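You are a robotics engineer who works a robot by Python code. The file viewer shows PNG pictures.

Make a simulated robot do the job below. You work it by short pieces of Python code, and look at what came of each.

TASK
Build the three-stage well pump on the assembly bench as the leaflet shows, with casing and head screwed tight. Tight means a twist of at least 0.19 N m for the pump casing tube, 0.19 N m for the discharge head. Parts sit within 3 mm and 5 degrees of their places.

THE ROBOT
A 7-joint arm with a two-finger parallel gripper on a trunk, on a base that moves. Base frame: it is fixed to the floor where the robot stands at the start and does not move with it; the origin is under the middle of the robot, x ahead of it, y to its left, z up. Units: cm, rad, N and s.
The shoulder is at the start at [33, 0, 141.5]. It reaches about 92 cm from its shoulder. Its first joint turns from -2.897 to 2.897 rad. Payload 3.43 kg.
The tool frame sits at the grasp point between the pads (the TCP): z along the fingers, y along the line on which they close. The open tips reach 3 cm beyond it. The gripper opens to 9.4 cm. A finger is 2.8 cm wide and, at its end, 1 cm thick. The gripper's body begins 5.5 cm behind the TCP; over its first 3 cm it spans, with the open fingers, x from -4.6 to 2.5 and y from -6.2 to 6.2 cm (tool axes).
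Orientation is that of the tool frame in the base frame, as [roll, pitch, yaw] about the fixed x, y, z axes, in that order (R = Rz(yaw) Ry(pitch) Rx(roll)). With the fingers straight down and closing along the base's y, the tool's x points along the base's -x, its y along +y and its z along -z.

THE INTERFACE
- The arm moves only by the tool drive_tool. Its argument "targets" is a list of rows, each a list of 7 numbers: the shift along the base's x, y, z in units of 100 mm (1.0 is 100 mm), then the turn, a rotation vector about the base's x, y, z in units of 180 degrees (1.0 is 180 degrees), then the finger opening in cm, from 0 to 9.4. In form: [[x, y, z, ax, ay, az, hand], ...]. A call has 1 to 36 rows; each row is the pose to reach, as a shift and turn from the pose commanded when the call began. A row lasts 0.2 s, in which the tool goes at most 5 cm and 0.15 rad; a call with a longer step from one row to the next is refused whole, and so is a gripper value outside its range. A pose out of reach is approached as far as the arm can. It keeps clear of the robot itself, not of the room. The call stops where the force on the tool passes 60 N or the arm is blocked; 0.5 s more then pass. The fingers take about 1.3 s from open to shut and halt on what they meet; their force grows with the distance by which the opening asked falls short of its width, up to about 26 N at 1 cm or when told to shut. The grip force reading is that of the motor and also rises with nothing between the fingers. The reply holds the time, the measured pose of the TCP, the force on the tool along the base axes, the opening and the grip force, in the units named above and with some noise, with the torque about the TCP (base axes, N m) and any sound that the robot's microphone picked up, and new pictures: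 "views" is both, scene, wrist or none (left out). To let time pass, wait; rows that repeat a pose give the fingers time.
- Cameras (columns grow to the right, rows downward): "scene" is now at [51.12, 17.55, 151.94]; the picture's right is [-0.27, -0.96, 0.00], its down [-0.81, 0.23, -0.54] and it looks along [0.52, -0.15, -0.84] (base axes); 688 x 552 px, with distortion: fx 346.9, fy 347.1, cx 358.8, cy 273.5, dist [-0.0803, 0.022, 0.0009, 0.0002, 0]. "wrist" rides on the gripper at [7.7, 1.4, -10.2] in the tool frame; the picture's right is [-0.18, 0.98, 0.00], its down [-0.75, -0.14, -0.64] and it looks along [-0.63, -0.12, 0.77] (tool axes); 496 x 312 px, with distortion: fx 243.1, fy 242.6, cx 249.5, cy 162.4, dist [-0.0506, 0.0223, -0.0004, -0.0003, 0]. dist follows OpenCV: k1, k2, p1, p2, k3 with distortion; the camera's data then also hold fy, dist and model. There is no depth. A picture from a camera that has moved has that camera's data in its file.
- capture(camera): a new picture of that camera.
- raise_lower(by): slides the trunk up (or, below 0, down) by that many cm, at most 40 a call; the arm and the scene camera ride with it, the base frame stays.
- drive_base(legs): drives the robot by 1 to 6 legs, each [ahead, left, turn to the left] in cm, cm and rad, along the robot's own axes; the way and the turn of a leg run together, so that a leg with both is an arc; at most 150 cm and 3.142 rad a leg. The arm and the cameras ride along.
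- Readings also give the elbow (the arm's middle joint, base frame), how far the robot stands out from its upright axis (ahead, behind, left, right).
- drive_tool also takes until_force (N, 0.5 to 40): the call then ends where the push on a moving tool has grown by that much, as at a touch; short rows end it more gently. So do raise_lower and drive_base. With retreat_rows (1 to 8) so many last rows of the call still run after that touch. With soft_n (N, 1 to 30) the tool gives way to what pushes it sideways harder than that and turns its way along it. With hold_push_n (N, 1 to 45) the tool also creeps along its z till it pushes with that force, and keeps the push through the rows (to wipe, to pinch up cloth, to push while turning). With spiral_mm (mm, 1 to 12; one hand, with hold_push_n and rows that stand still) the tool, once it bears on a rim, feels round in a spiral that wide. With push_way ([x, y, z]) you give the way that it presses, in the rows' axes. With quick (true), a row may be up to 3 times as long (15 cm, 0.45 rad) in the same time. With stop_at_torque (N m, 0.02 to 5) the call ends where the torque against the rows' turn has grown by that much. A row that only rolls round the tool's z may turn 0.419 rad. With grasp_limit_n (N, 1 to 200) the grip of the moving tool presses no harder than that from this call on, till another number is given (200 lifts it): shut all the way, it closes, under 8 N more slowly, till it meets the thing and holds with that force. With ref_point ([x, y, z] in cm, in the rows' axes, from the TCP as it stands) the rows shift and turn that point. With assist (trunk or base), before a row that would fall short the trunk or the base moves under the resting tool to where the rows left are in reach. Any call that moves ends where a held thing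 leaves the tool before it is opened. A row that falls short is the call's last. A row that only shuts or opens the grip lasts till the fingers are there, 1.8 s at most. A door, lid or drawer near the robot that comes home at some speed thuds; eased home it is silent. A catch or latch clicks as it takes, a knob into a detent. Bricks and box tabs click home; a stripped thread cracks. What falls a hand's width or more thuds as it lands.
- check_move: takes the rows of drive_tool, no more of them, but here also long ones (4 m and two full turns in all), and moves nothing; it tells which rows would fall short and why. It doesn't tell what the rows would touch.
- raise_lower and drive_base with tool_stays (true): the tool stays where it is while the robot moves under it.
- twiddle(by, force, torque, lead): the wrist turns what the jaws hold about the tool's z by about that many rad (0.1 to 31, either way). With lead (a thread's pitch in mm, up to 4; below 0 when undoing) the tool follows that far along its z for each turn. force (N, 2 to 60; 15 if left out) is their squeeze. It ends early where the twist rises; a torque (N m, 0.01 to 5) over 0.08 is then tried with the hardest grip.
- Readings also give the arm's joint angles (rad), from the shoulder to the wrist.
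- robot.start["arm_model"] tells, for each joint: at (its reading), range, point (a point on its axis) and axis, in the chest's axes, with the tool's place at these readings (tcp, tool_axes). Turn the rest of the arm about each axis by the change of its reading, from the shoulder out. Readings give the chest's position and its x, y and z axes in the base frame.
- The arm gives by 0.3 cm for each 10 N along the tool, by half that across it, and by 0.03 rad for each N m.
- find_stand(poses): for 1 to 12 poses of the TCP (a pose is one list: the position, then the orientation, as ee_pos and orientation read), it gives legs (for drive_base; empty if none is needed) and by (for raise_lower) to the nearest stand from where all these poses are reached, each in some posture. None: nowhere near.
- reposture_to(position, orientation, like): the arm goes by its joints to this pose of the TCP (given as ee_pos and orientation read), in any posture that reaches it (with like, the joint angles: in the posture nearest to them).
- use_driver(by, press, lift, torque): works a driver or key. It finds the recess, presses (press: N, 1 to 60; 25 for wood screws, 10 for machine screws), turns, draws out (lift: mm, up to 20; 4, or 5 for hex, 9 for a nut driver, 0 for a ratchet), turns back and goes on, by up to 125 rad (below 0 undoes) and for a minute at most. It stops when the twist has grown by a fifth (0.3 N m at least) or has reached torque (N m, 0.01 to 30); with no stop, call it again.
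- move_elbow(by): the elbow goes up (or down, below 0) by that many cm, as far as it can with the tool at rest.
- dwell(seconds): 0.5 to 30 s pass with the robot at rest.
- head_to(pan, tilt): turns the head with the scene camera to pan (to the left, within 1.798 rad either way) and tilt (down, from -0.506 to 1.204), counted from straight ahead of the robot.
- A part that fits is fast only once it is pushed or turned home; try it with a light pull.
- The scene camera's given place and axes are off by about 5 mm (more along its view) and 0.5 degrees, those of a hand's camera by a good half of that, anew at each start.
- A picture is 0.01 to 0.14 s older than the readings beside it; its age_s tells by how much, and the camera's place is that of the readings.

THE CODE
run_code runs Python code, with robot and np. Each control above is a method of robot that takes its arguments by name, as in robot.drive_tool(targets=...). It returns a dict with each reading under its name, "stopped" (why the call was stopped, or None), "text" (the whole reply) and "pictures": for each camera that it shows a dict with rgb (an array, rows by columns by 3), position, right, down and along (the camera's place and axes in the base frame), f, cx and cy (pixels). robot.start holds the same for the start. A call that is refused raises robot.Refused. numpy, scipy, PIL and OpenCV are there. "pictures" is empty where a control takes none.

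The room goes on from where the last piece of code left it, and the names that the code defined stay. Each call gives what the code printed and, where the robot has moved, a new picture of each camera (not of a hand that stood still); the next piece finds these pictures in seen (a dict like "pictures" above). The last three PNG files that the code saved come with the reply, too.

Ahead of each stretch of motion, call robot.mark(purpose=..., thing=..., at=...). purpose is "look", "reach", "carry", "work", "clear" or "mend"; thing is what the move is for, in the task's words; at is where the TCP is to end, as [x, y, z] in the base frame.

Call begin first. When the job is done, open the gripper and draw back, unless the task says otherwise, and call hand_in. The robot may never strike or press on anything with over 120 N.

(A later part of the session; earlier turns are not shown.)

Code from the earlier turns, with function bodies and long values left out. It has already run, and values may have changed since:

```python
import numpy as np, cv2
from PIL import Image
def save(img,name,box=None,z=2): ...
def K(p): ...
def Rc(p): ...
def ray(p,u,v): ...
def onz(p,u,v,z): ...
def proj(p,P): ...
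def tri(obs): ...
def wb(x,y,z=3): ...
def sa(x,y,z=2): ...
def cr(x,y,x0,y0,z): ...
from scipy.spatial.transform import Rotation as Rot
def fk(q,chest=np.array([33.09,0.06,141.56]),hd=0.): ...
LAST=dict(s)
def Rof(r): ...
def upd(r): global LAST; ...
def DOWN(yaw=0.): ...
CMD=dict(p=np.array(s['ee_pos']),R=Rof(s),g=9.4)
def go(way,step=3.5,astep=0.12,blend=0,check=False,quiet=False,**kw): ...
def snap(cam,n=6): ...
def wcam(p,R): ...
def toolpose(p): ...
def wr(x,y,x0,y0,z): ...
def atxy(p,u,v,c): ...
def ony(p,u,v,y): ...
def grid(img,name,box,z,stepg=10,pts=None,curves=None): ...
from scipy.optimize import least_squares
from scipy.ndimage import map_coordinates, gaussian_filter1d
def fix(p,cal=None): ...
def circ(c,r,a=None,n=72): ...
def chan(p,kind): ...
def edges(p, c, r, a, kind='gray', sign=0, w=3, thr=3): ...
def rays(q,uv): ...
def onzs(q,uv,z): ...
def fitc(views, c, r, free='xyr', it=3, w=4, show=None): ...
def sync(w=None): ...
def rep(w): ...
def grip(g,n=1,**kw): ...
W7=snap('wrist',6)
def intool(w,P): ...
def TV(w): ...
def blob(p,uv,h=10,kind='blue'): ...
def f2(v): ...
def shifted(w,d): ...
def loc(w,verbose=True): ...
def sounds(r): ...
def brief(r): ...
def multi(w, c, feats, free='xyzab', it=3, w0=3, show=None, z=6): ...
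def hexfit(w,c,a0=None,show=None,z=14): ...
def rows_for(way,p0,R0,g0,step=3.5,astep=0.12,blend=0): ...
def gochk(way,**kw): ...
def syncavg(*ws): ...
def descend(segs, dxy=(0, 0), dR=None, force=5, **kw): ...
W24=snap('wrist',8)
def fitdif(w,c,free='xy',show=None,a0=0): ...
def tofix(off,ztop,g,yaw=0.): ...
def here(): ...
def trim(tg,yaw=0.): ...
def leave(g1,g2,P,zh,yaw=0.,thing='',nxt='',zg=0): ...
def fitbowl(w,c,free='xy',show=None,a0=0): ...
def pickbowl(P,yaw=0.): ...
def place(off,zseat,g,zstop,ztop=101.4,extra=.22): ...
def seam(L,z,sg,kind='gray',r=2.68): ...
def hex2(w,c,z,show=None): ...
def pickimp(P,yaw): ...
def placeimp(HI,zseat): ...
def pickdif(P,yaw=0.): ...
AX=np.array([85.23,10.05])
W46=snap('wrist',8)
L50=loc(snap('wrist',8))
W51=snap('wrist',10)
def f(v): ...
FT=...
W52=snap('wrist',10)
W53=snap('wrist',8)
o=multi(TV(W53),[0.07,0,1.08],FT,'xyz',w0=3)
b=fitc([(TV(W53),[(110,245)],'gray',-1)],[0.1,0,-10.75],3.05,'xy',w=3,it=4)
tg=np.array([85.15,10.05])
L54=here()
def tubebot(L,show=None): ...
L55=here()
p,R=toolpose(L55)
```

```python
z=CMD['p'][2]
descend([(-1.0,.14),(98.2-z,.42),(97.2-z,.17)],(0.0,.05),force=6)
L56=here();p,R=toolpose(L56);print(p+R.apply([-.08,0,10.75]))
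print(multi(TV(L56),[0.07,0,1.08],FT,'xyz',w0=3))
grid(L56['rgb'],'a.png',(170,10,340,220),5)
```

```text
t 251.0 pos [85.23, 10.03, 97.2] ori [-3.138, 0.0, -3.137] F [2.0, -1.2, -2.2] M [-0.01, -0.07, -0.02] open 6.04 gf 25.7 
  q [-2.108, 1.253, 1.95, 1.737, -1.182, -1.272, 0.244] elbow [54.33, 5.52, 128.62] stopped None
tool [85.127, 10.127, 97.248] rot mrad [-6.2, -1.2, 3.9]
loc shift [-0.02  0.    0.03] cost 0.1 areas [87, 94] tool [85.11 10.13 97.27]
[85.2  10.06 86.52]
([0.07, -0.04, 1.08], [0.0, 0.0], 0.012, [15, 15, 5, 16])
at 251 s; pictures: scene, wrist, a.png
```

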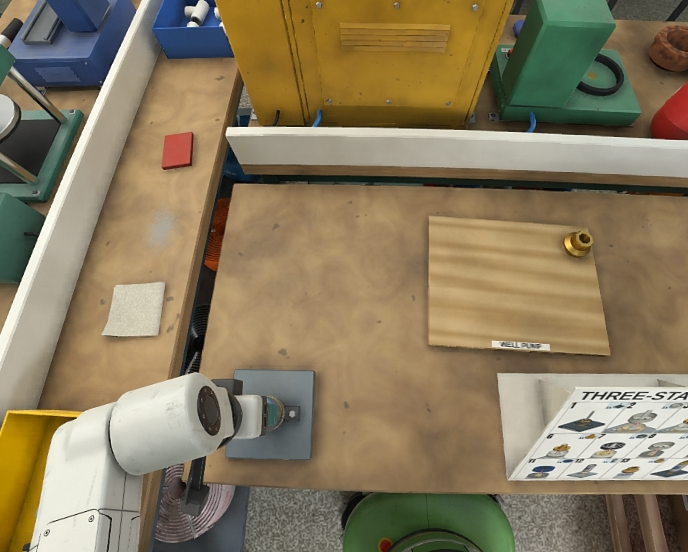

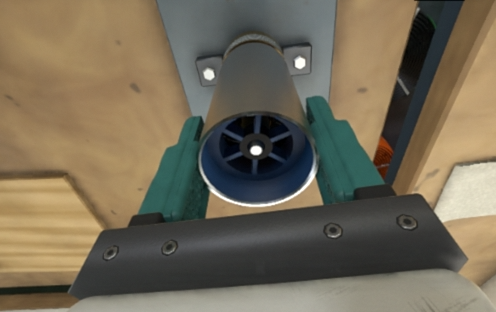

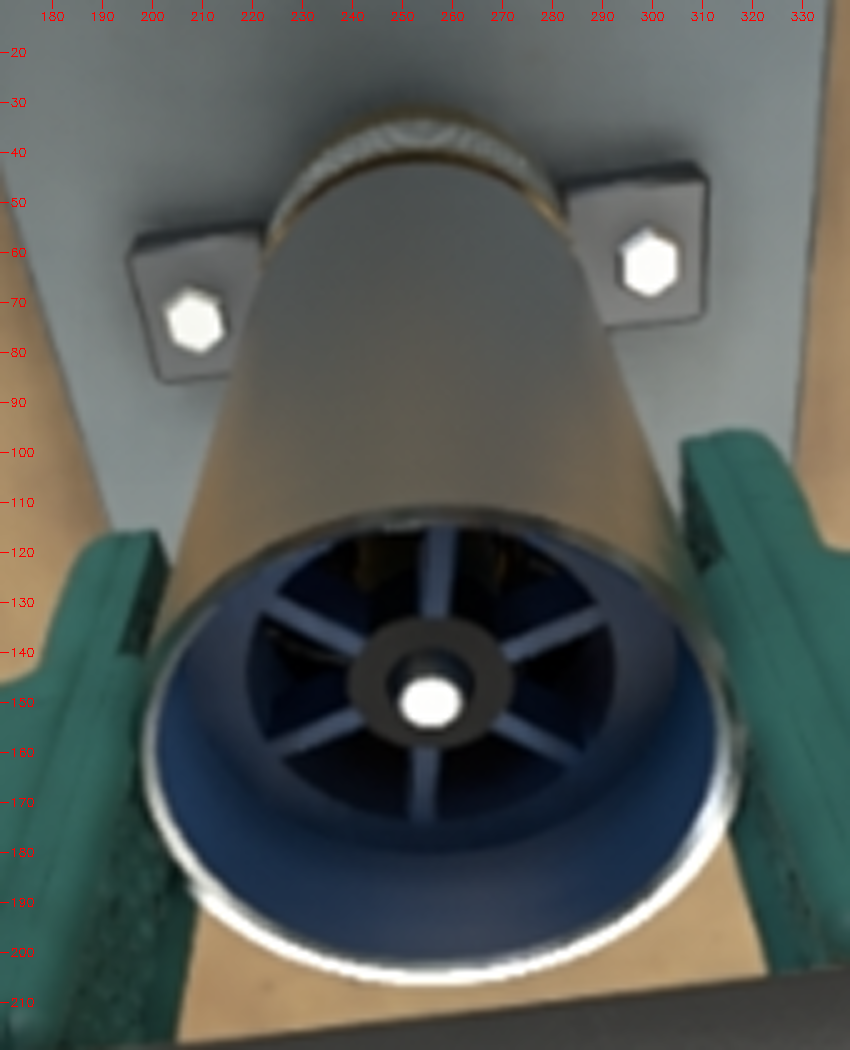

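```python
descend([(-1.2,.12)],(0.06,-.04),force=6)
L57=here();p,R=toolpose(L57);print(p+R.apply([-.08,0,10.75]))
print(multi(TV(L57),[0.07,0,1.08],FT,'xyz',w0=3))
grid(L57['rgb'],'a.png',(170,10,340,220),5)
```

```text
t 252.4 pos [85.2, 9.94, 96.79] ori [-3.139, -0.002, -3.137] F [-0.2, -1.1, -5.4] M [0.07, -0.01, 0.03] open 6.0 gf 25.7 
  q [-2.105, 1.248, 1.951, 1.73, -1.175, -1.271, 0.243] elbow [54.66, 5.4, 128.37] stopped stopped in row 5: the force on the tool changed by as much as was asked; the commanded pose now lies on the row's line, as far along as the tool got
  >> ["stopped in row 5: the force on the tool changed by as much as was asked; the commanded pose now lies on the row's line, as far along as the tool got"]
tool [85.351, 10.061, 97.007] rot mrad [-3.8, -1.6, 3.8]
loc shift [-0.19 -0.01 -0.08] cost 2.3 areas [88, 99] tool [85.16 10.05 96.93]
[85.26 10.01 86.18]
([0.2, -0.04, 0.99], [0.0, 0.0], 0.018, [15, 15, 7, 12])
at 252 s; pictures: scene, wrist, a.png
```

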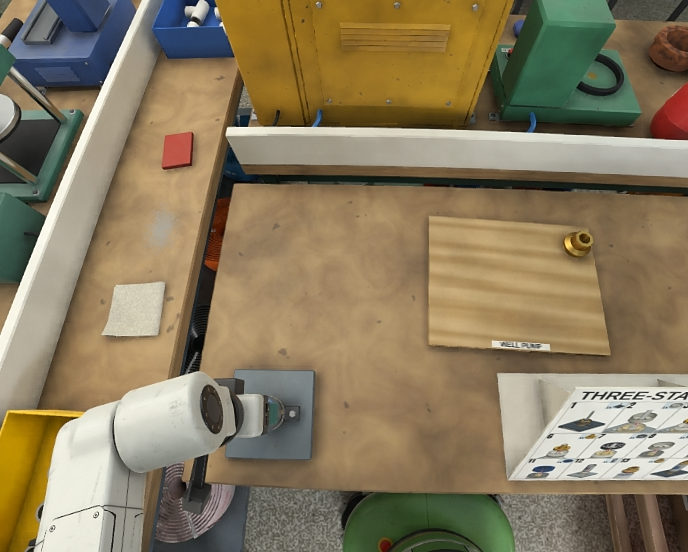

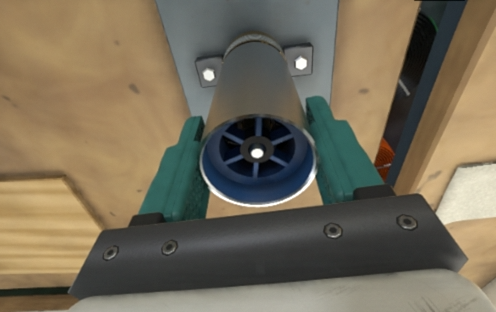

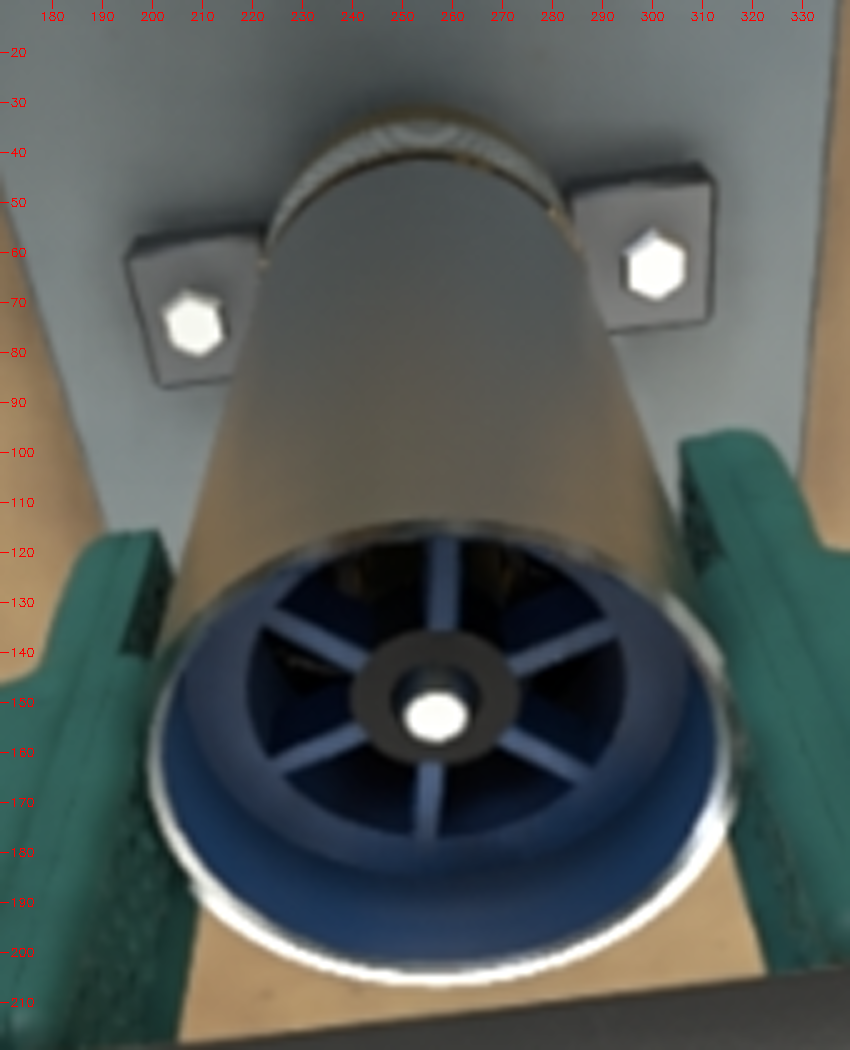

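```python
print([l for l in LAST['text'].split('\n') if 'allow' in l])
robot.mark(purpose='work',thing='pump casing tube',at=[85.22,10.04,96.6])
fr=[.12,.33,.55,.77,.93,1]
rows=[[.006*f_,-.002*f_,-.012*f_,0,0,-1.57*f_/np.pi,4.5] for f_ in fr]
r=upd(robot.drive_tool(targets=rows,stop_at_torque=.2));brief(r)
W58=snap('wrist',8);rep(W58)
print(multi(TV(W58),[0.1,0,1.0],FT,'xyz',w0=3,show='b.png'))
print(fitc([(TV(W58),[(-120,120)],'blue',1)],[0.1,0,-.35],2.04,'xyz',w=3),fitc([(TV(L57),[(-120,120)],'blue',1)],[0.1,0,-.4],2.04,'xyz',w=3))
print(blob(L57,(256.5,152.5),8),blob(W58,(256.5,152.5),12))
```

```text
["joints allow a turn about the tool's z of: [2.793, -4.014]"]
t 254.0 pos [85.18, 9.92, 96.76] ori [-3.14, 0.003, 1.57] F [-4.3, -1.4, -4.4] M [0.03, 0.01, 0.04] open 6.0 gf 25.9 
  q [-2.016, 1.398, 2.096, 1.721, -1.297, -1.091, 1.749] elbow [56.49, 7.91, 133.01] stopped None
tool [85.321, 10.025, 96.799] rot mrad [-5.6, -1.7, -1572.6]
([0.17, -0.04, 0.99], [0.0, 0.0], 0.015, [9, 15, 8, 26])
(array([ 0.07, -0.05, -0.28,  2.04]), 0.006, [52]) (array([ 0.04, -0.  , -0.31,  2.04]), 0.006, [55])
(array([256.73, 152.86]), np.float64(84.984375)) (array([256.65, 152.04]), np.float64(106.125))
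at 254 s; pictures: scene, wrist, b.png
```

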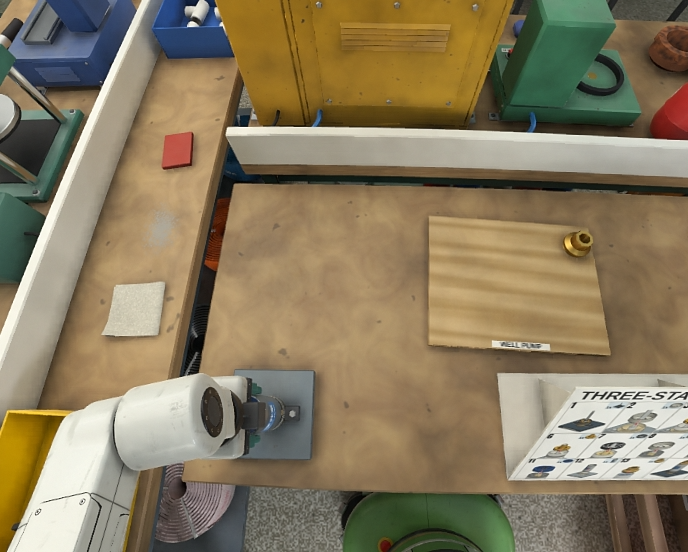

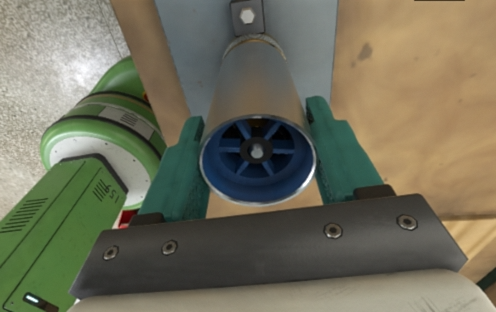

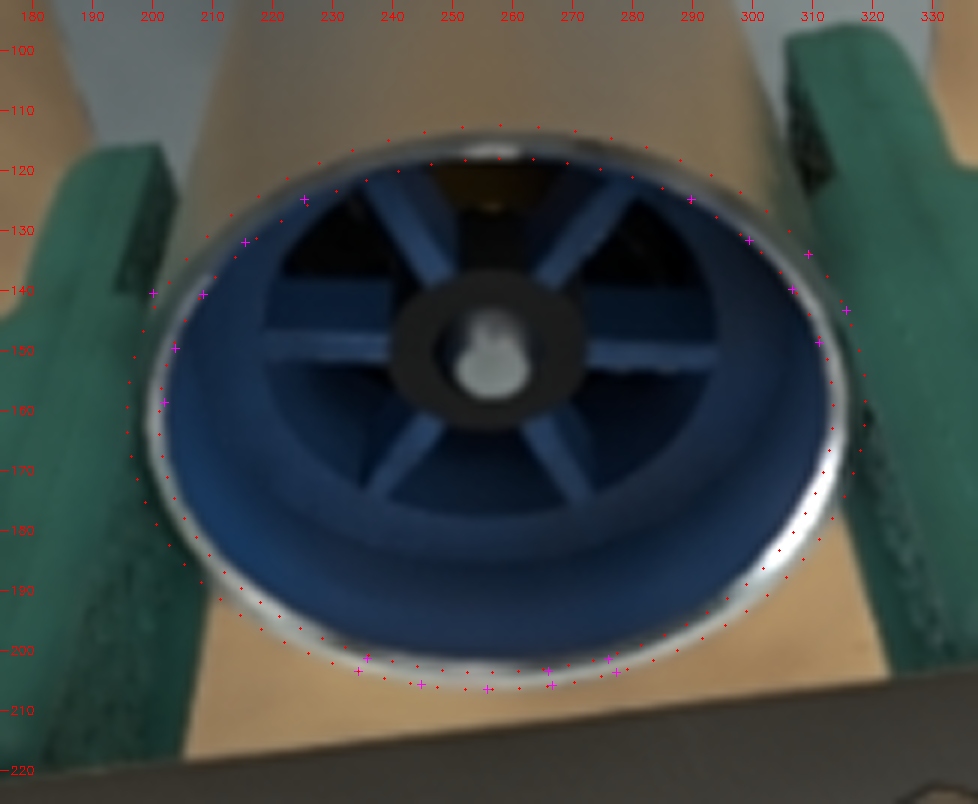

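```python
r=upd(robot.twiddle(by=18,force=20,torque=0.32,lead=2.5));print(r['text'])
W59=snap('wrist',8);rep(W59)
o=multi(TV(W59),[0.1,0,1.0],FT,'xyz',w0=5,it=5,show='b.png');print(o)
print(fitc([(TV(W59),[(-110,110)],'blue',1)],[0.05,0,96.55-toolpose(W59)[0][2]],2.04,'xyz',w=3))
grid(W59['rgb'],'a.png',(170,10,340,220),5)
```

```text
time_s: 303.4
ee_pos: [85.13, 9.98, 97.47]
orientation: [3.138, -0.003, -3.003]
wrist_force: [0.3, -0.2, -1.2]
mean force: [-0.3, 0.03, 0.7]
moment: [-0.01, 0.0, 0.0]
opening: 7.6
gripper_force: 0.1
joint angles: [-2.232, 0.935, 1.684, 1.773, -0.923, -1.602, 0.291]
elbow: [53.64, -0.67, 119.29]
trunk travel left (down, up): [-61.2, -0.2]
robot x, y, heading: [35.55, -26.0, -0.004]
stands out: [53.9, 45.0, 46.8, 34.4]
chest position: [69.07, -26.29, 141.66]
chest axes: [[1.0, -0.0027, -0.0001], [0.0027, 1.0, -0.0001], [0.0001, 0.0001, 1.0]]
head pan, tilt: [-0.051, 1.201]
fingers rolled: 17.139
strokes: 8
stopped: the twist at the wrist rose to the torque asked for
tool [85.117, 10.114, 97.558] rot mrad [2.8, -0.0, 137.0]
([0.2, -0.03, -0.14], [0.0, 0.0], 0.011, [14, 15, 22, 5])
(array([ 0.04, -0.01, -0.96,  2.04]), 0.006, [48])
at 303 s; pictures: scene, wrist, b.png, a.png
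```

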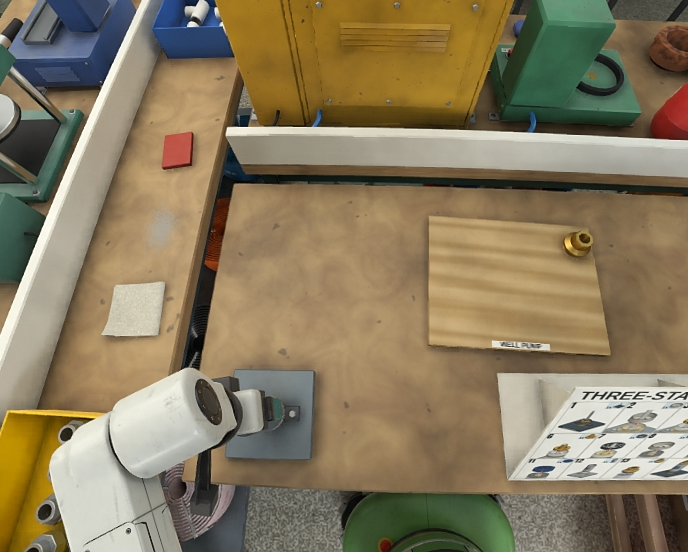

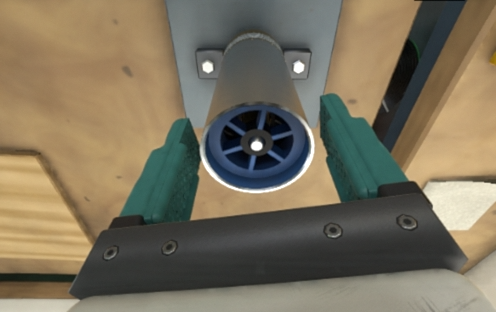

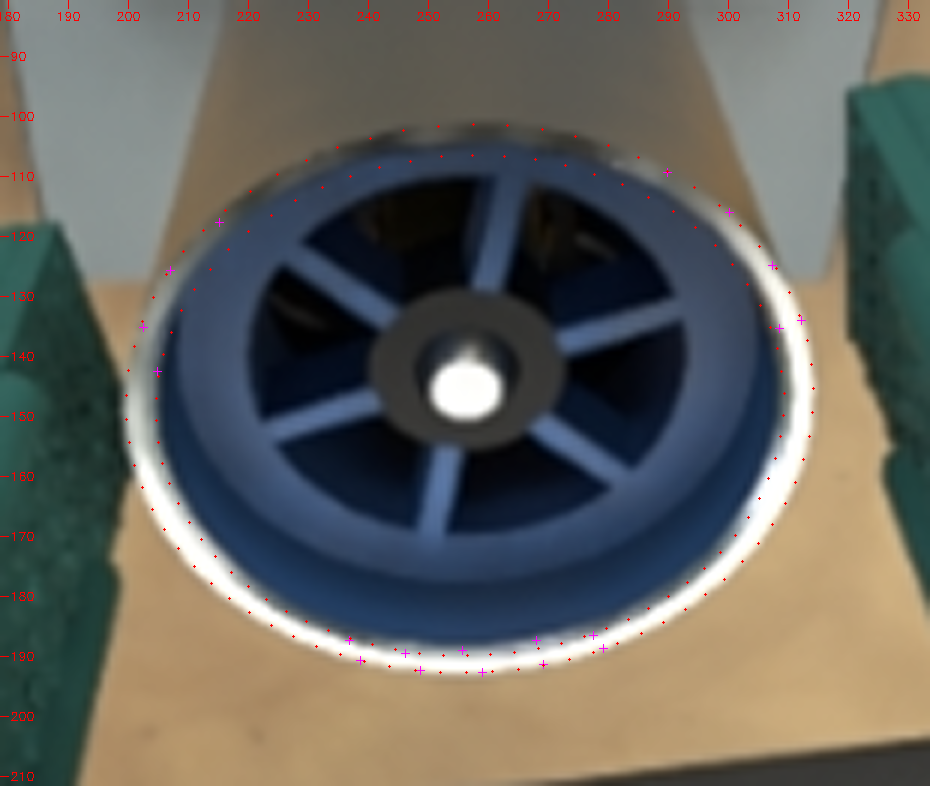

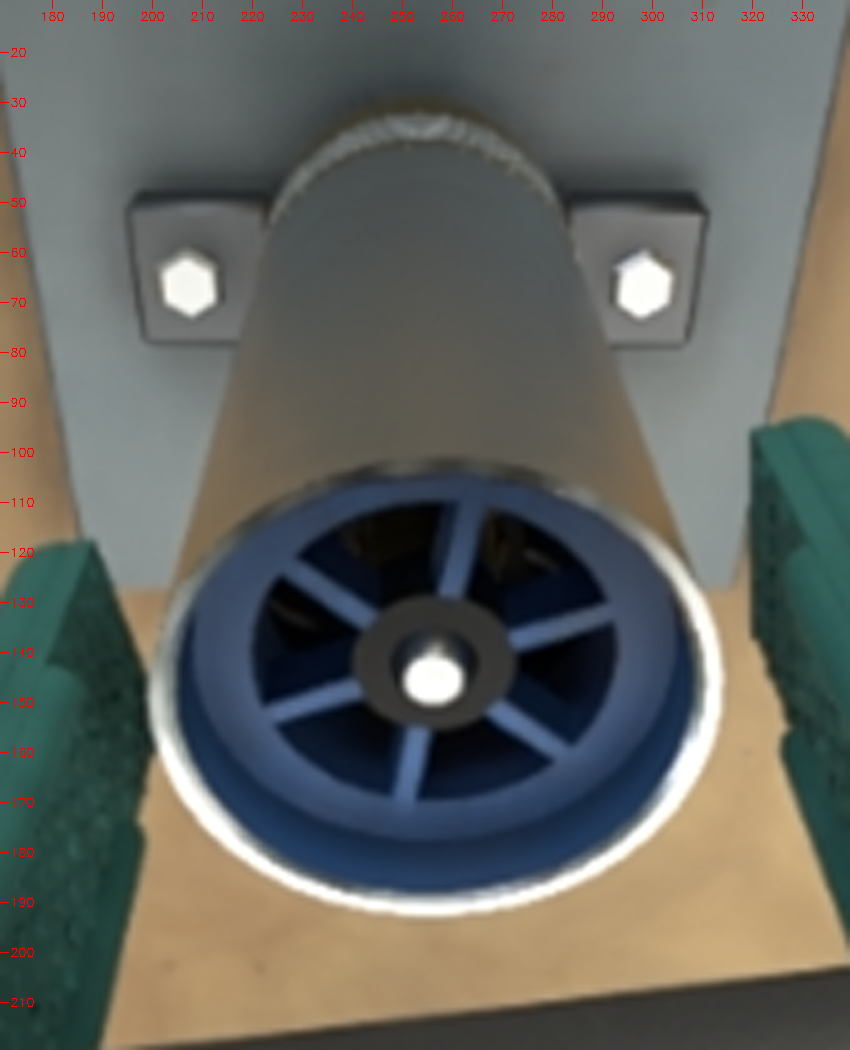

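```python
L59=loc(W59);syncavg(W59);CMD['g']=7.6
print(multi(L59,[*AX,97.42],FT,'xyz',w0=3),fitc([(L59,[(-100,120)],'blue',1)],[*AX,96.55],2.04,'xyz'))
robot.mark(purpose='clear',thing='pump casing tube',at=[89,8.5,104])
p=CMD['p'];gochk([(p+[0,0,4.5],CMD['R'],7.6),([89,8.5,104],DOWN(0),7.6)],step=2,blend=.6)
L60=loc(snap('wrist',8))
r=upd(robot.move_elbow(by=14));brief(r)
print(multi(L60,[*AX,97.42],[(0,2.8,[(-90,90)],'gray',1),(0,3.06,[(-90,90)],'gray',-1)],'xy',w0=3,show='a.png',z=8),fitc([(L60,[(-90,90)],'blue',1)],[*AX,96.55],2.04,'xy'))
```

```text
loc shift [ 0.07 -0.07  0.  ] cost 1.2 areas [88, 93] tool [85.18 10.05 97.56]
([85.15, 10.03, 97.64], [0.0, 0.0], 0.009, [15, 15, 6, 24]) (array([85.23, 10.05, 96.6 ,  2.04]), 0.006, [51])
t 306.2 pos [89.09, 8.5, 104.14] ori [3.135, -0.002, -3.136] F [-0.5, 0.0, -1.2] M [-0.02, 0.02, 0.03] open 7.6 gf 0.1 
  q [-2.096, 1.002, 1.578, 1.859, -1.014, -1.719, 0.267] elbow [56.78, 2.63, 121.82] stopped None
loc shift [-0.14 -0.35 -0.99] cost 136.5 areas [82, 36] tool [ 89.06   8.26 103.13]
t 307.5 pos [89.15, 8.46, 103.92] ori [3.134, -0.003, -3.142] F [0.8, 1.0, -0.2] M [-0.02, 0.0, 0.02] open 7.6 gf 0.0 
  q [-1.976, 1.431, 1.929, 1.834, -1.326, -1.271, 0.075] elbow [57.72, 8.86, 135.09] stopped None
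([84.86, 9.89, 97.42], [0.0, 0.0], 0.02, [20, 19]) (array([84.86,  9.79, 96.55,  2.04]), 0.021, [38])
at 307 s; pictures: scene, wrist, a.png
```

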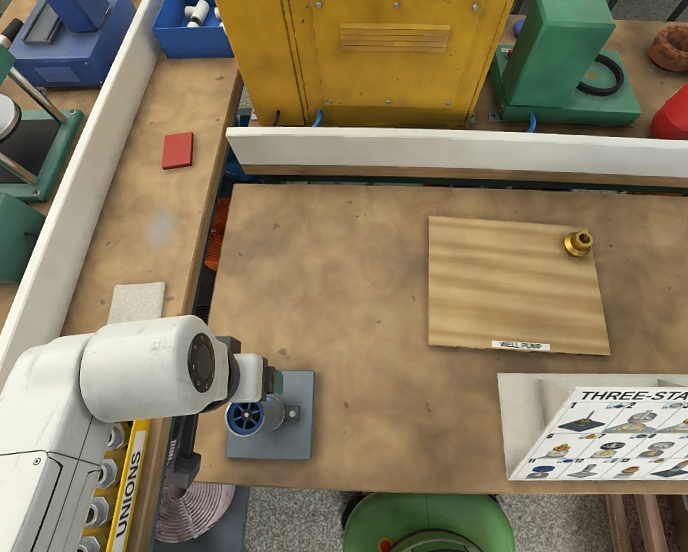

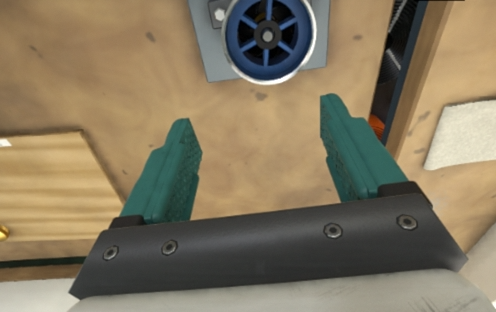

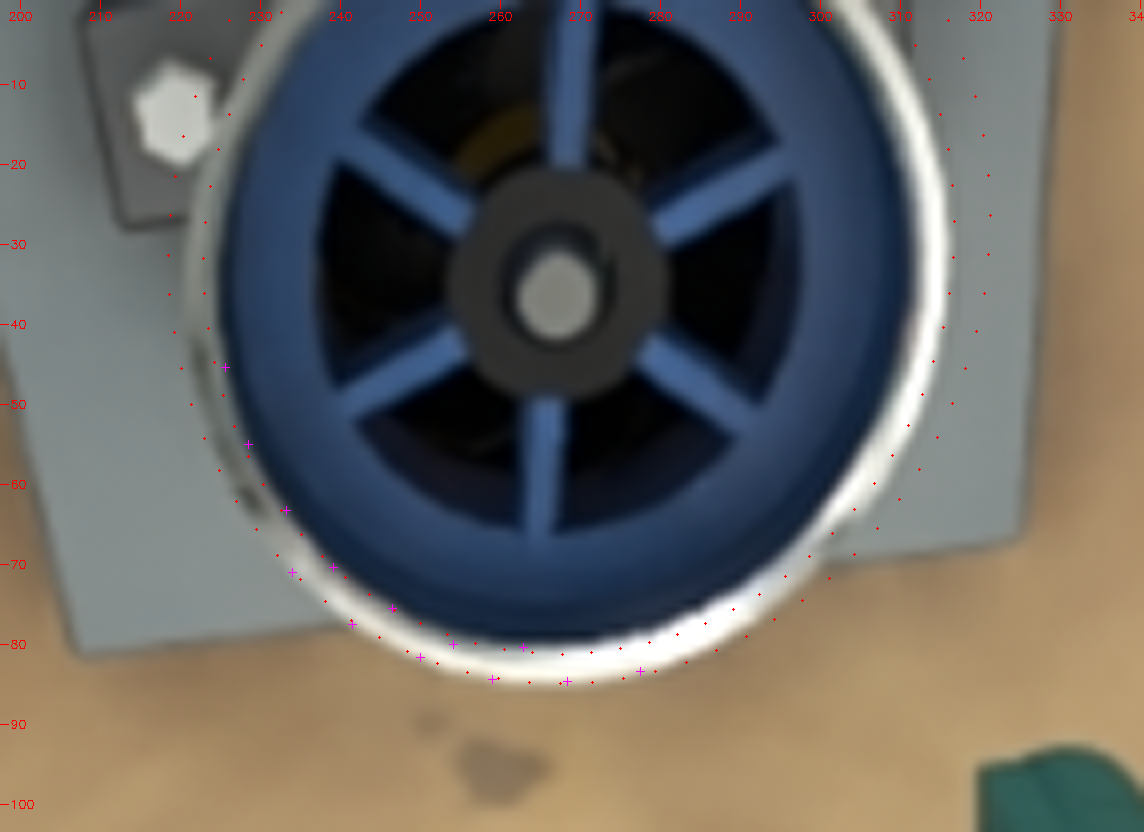

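```python
HP=np.array([117.15,-57.5]);YH=np.radians(-12.6)
robot.mark(purpose='reach',thing='discharge head',at=[*HP,86.45])
gochk([([98,-8,104],DOWN(YH*.3),6.2),([114,-48,99],DOWN(YH),6.2),([*HP,94],DOWN(YH),6.2),([*HP,89.8],DOWN(YH),6.2)],blend=.8)
W61=snap('wrist',10);rep(W61)
def polyfit(w,c,n=8,r0=.8,r1=1.55,af=1.19,show=None):
    q=fix(w);im=chan(w,'gray');c=np.array(c[:3],float);s_=2*np.pi/n
    pr=lambda a,y,af:af/np.cos((a-y)%s_-s_/2)
    for it in range(3):
        A=np.radians(np.arange(0,360,3));rr=np.arange(r0,r1,.01);pts=[]
        for a in A:
            P=np.c_[c[0]+rr*np.cos(a),c[1]+rr*np.sin(a),np.full(len(rr),c[2])];uv=proj(q,P)
            g=gaussian_filter1d(map_coordinates(im,[uv[:,1],uv[:,0]],order=3),2,order=1,mode='nearest');pts.append(P[np.argmax(g)])
        pts=np.array(pts)
        def f(v):
            d=pts[:,:2]-v[:2];return np.linalg.norm(d,axis=1)-pr(np.arctan2(d[:,1],d[:,0]),v[2],v[3])
        best=min([least_squares(f,[c[0],c[1],y0,af],loss='cauchy',f_scale=.03) for y0 in(-s_/3,0,s_/3)],key=lambda s:s.cost);v=best.x;c[:2]=v[:2]
    v[2]=(v[2]+s_/2)%s_-s_/2
    if show:
        r=pr(A,v[2],v[3]);uv=proj(q,np.c_[v[0]+r*np.cos(A),v[1]+r*np.sin(A),np.full(len(A),c[2])]);m=uv.mean(0)
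        grid(w['rgb'],show,(m[0]-62,m[1]-68,m[0]+62,m[1]+45),9,curves=[uv])
    print('poly',v[:2].round(3).tolist(),'yaw',round(np.degrees(v[2]),1),'af/2',round(v[3],3),'res',np.median(np.abs(best.fun)).round(3));return v
v=polyfit(W61,[*HP,85.35],show='a.png');v2=polyfit(W52,[*HP,85.35]);v1=polyfit(W51,[*HP,85.35])
print(tri([(fix(w),*proj(fix(w),[*x[:2],85.35])[0]) for w,x in((W61,v),(W52,v2),(W51,v1))]))
```

```text
t 313.2 pos [117.34, -57.63, 89.73] ori [3.139, -0.004, 2.926] F [0.1, -0.1, -0.2] M [0.01, 0.03, 0.01] open 6.19 gf 0.0 
  q [0.054, 0.995, 1.431, 0.785, -1.058, -1.267, -0.665] elbow [100.32, -32.1, 121.86] stopped None
tool [117.314, -57.431, 89.746] rot mrad [2.2, 2.5, -217.1]
poly [117.16, -57.318] yaw 9.6 af/2 1.203 res 0.006
poly [117.131, -57.621] yaw 9.5 af/2 1.206 res 0.005
poly [117.15, -57.568] yaw 9.9 af/2 1.199 res 0.009
(array([116.94, -57.26,  85.89]), [0.05, 0.02, 0.06])
at 313 s; pictures: scene, wrist, a.png
```

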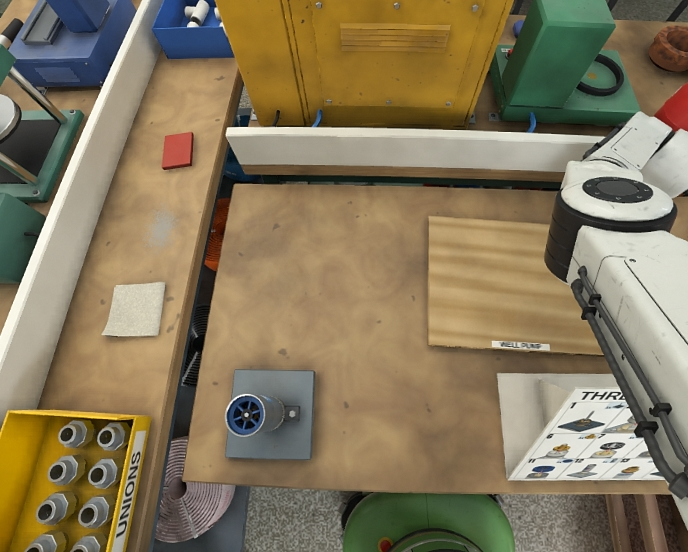

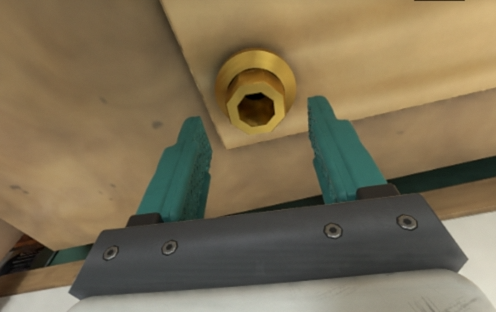

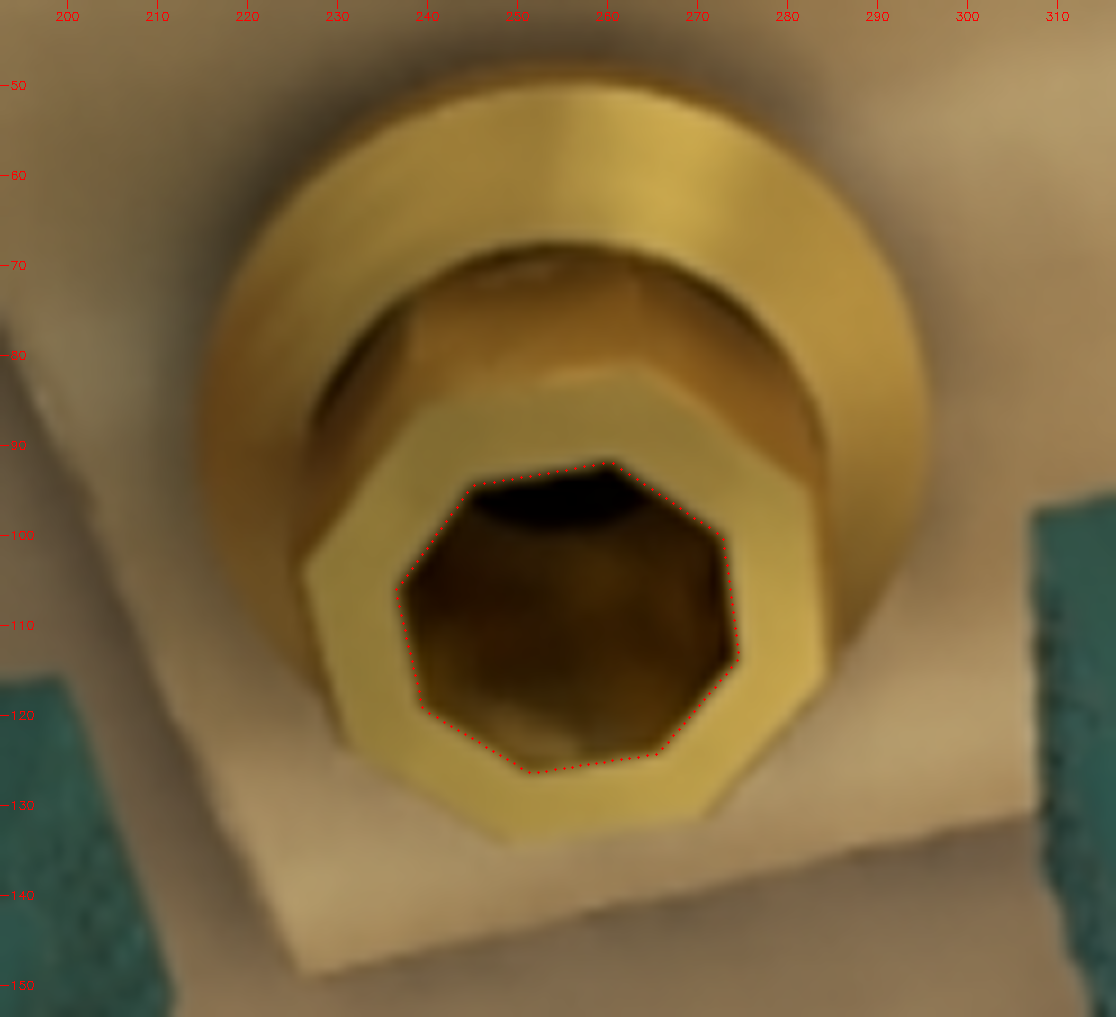

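```python
def octa(c,r,y):
    a=y+np.arange(9)*np.pi/4;V_=np.c_[c[0]+r*np.cos(a),c[1]+r*np.sin(a),np.full(9,c[2])]
    return np.vstack([np.linspace(V_[i],V_[i+1],7)[:-1] for i in range(8)])
uv0=proj(fix(W61),[*v[:2],85.35])[0];rows_=[]
for z in (85.35,85.9):
    c=onz(fix(W61),*uv0,z);k=(99.95-z)/(99.95-85.35);ims=[]
    for w in (W24,W46,W7,L54):
        q=fix(w);m=proj(q,c-[0,0,1.5])[0]
        im=grid(w['rgb'],'/tmp/t.jpg',(m[0]-36,m[1]-36,m[0]+36,m[1]+36),6,curves=[proj(q,octa(c,2.0*k,v[2])),proj(q,octa(c,1.3*k,v[2])),proj(q,circ([*c[:2],81.25],2.75,n=48))])
        pad=np.zeros((440,440,3),np.uint8);pad[:im.shape[0],:im.shape[1]]=im[:440,:440];ims.append(pad)
    rows_.append(np.hstack(ims));print(c)
Image.fromarray(np.vstack(rows_)).save('a.png')
for z in (82.5,82.8,83.1): print(fitc([(W61,[(40,200)],'gray',-1)],[117.05,-57.3,z],3.05,'xyr',w=3))
for z in (83.3,83.6,83.9): print(fitc([(W61,[(100,235)],'gray',1)],[117.05,-57.3,z],2.1,'xyr',w=3))
```

```text
[117.16 -57.32  85.35]
[116.89 -57.22  85.9 ]
(array([117.18, -57.32,  82.5 ,   3.06]), 0.007, [31])
(array([117.06, -57.28,  82.8 ,   3.02]), 0.006, [31])
(array([116.93, -57.23,  83.1 ,   2.96]), 0.005, [31])
(array([117.16, -57.32,  83.3 ,   2.14]), 0.003, [34])
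(array([117.03, -57.27,  83.6 ,   2.1 ]), 0.006, [34])
(array([116.9 , -57.23,  83.9 ,   2.06]), 0.003, [34])
at 313 s; pictures: a.png
```

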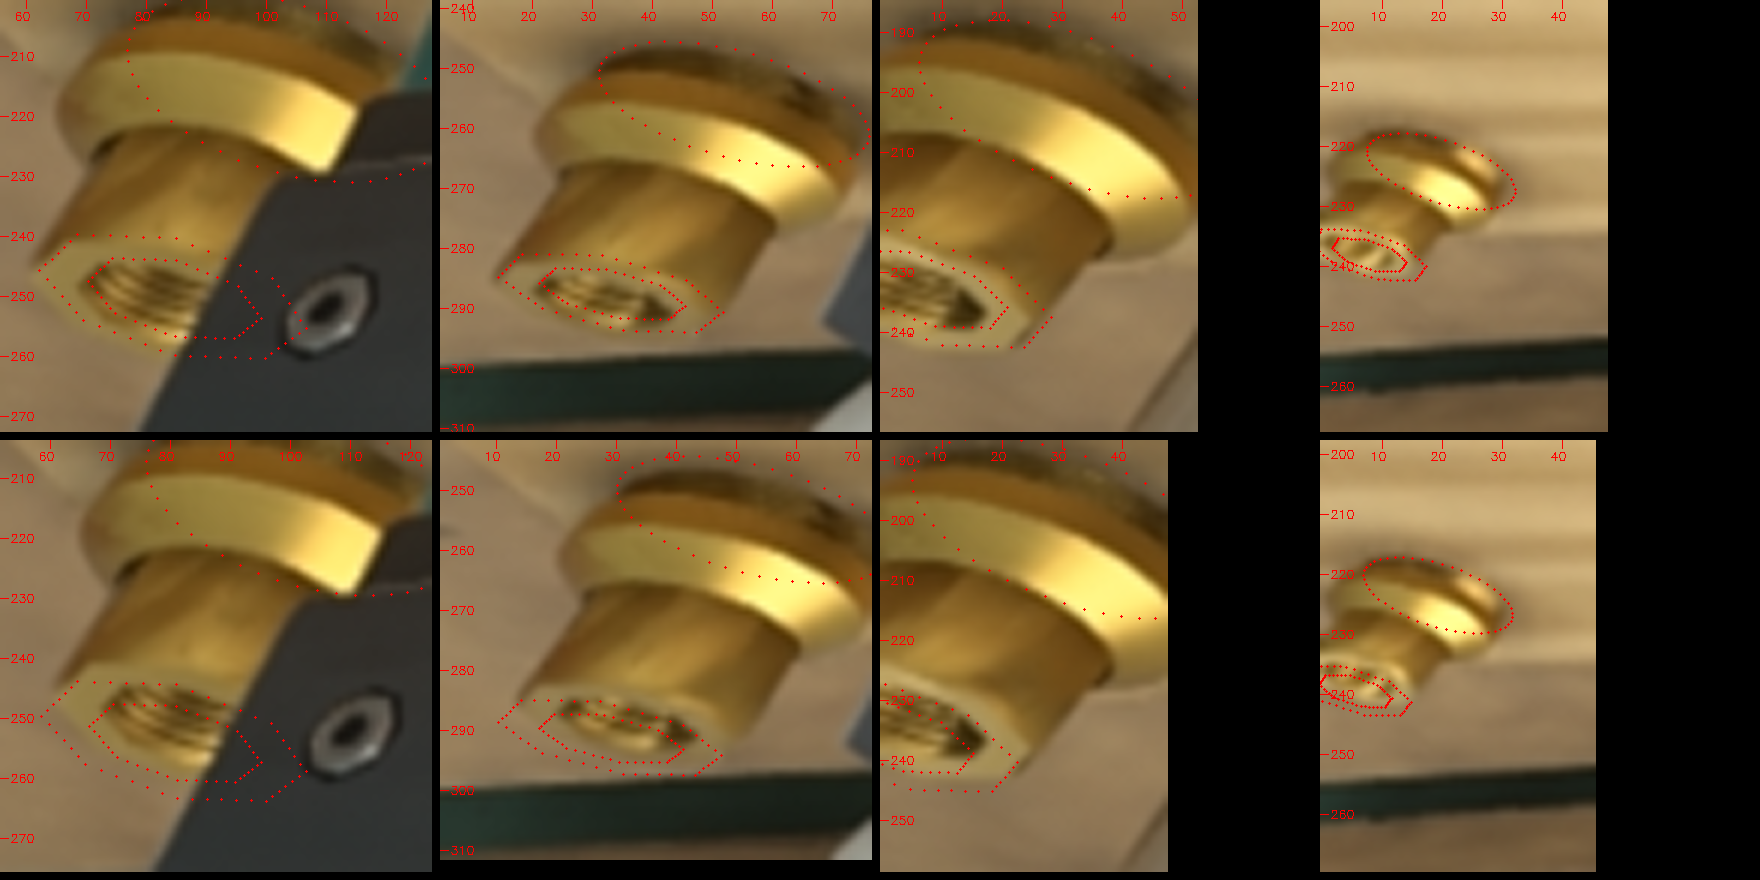

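```python
ZH=85.45
v=polyfit(W61,[*v[:2],ZH])
p,R=toolpose(W61);CMD['p']=p*.75+CMD['p']*.25;CMD['R']=Rot.concatenate([CMD['R'],R,Rof(LAST)]).mean()
YH=v[2]-np.pi/8
descend([(86.5-CMD['p'][2],.5)],force=3,**trim(v[:2]-[.05,-.01],YH));assert not LAST['stopped']
W62=snap('wrist',10);rep(W62);v3=polyfit(W62,[*v[:2],ZH]);e=intool(W62,[*v3[:2],ZH]);print(e)
assert np.linalg.norm(e[:2])<.3
grip(2.0)
W63=snap('wrist',10);rep(W63);z=CMD['p'][2];syncavg(W62,W63);z=(z+2*CMD['p'][2])/3
HH=polyfit(TV(W63),[-e[0],0,ZH-z],show='a.png');ZHT=ZH-z;print(ZHT)
print(fitc([(TV(W63),[(115,225)],'gray',-1)],[*HH[:2],ZHT-2.8],3.04,'xy',w=3))
```

```text
poly [117.111, -57.3] yaw 9.7 af/2 1.194 res 0.005
t 314.9 pos [117.04, -57.41, 86.61] ori [3.14, -0.005, 2.917] F [-0.1, 0.3, -0.7] M [0.0, 0.01, -0.01] open 6.19 gf 0.1 
  q [0.105, 0.958, 1.403, 0.667, -1.051, -1.199, -0.599] elbow [99.26, -33.1, 120.85] stopped None
tool [117.174, -57.237, 86.545] rot mrad [2.3, 2.7, -226.6]
poly [117.264, -57.337] yaw 10.0 af/2 1.21 res 0.005
[-0.11 -0.08  1.09]
t 316.1 pos [117.09, -57.43, 86.64] ori [-3.141, -0.005, 2.917] F [0.0, -0.3, -0.5] M [-0.07, -0.01, -0.01] open 3.89 gf 25.7 
  q [0.106, 0.958, 1.401, 0.665, -1.051, -1.199, -0.597] elbow [99.26, -33.1, 120.85] stopped None
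  >> ['mean force: [0.21, -0.35, 0.05]']
tool [117.214, -57.268, 86.578] rot mrad [1.5, 2.6, -226.8]
poly [0.044, -0.027] yaw -22.3 af/2 1.208 res 0.005
-1.1083008052841024
(array([ 0.05, -0.03, -3.91,  3.04]), 0.006, [28])
at 316 s; pictures: scene, wrist, a.png
```

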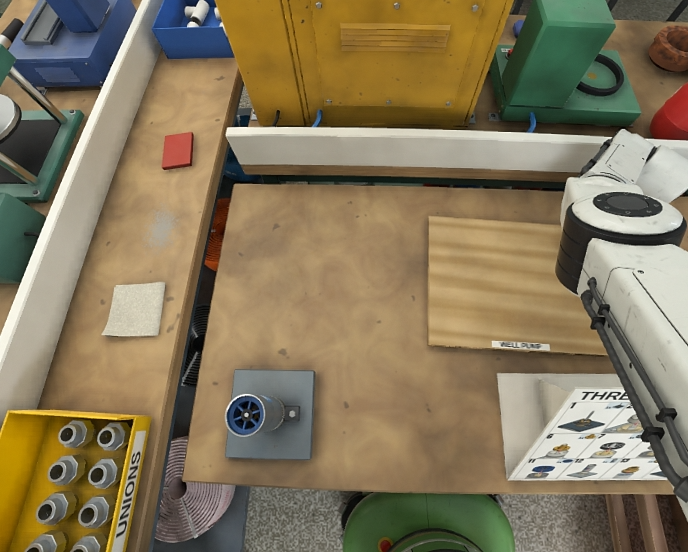

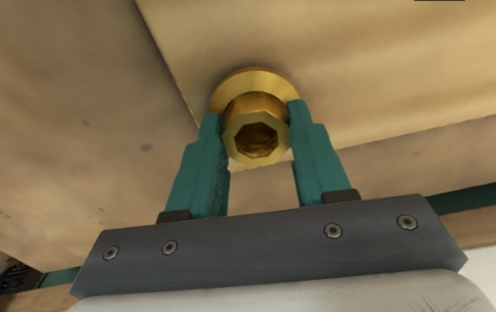

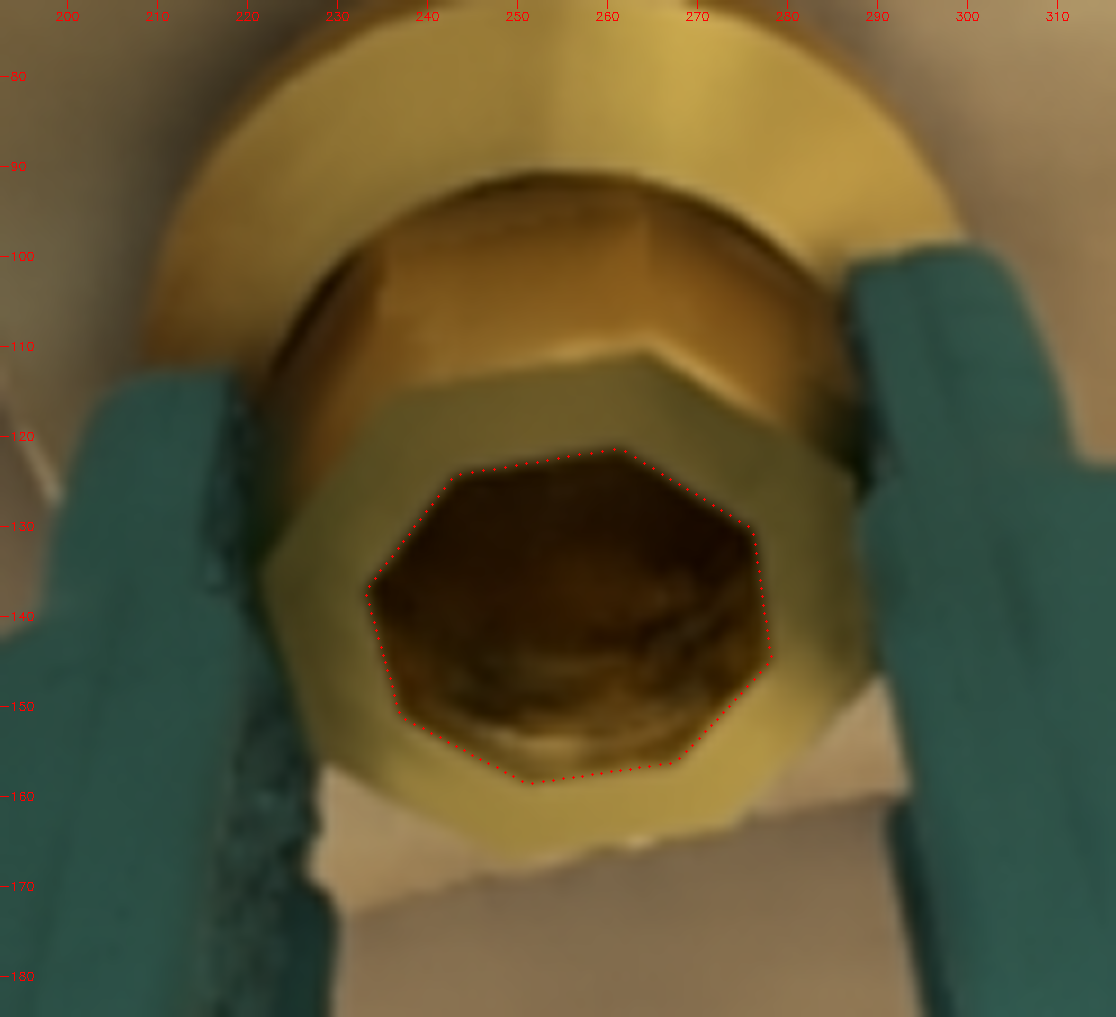

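```python
robot.mark(purpose='carry',thing='discharge head',at=[85.19,10.07,102.5])
tg=np.array([85.19,10.07]);p=CMD['p']
gochk([(p+[0,0,6],CMD['R'],2.0),([105,-26,104],DOWN(YH/2),2.0),([87.5,6.5,105.2],DOWN(0),2.0),([*tg,103.5],DOWN(0),2.0)],blend=1,step=3.2)
pc=CMD['p'].copy();L64=here()
h=polyfit(TV(L64),[*HH[:2],ZHT]);print(fitc([(TV(L64),[(115,225)],'sat',-1)],[*HH[:2],ZHT-3.4],3.04,'xy',w=3))
grid(L64['rgb'],'a.png',(180,10,330,180),6)
```

```text
t 322.6 pos [85.16, 10.03, 103.47] ori [-3.141, 0.002, -3.141] F [0.0, 0.2, -4.7] M [0.0, 0.01, 0.01] open 3.89 gf 25.9 
  q [-2.084, 1.445, 1.958, 1.841, -1.335, -1.236, 0.173] elbow [54.29, 7.37, 135.67] stopped None
tool [85.126, 9.963, 103.542] rot mrad [-3.2, -3.6, -0.6]
loc shift [-0.06  0.04 -0.04] cost 0.4 areas [63, 66] tool [ 85.07  10.01 103.5 ]
poly [0.051, -0.025] yaw -22.4 af/2 1.203 res 0.005
(array([ 0.1 , -0.05, -4.51,  3.04]), 0.011, [23])
at 323 s; pictures: scene, wrist, a.png
```

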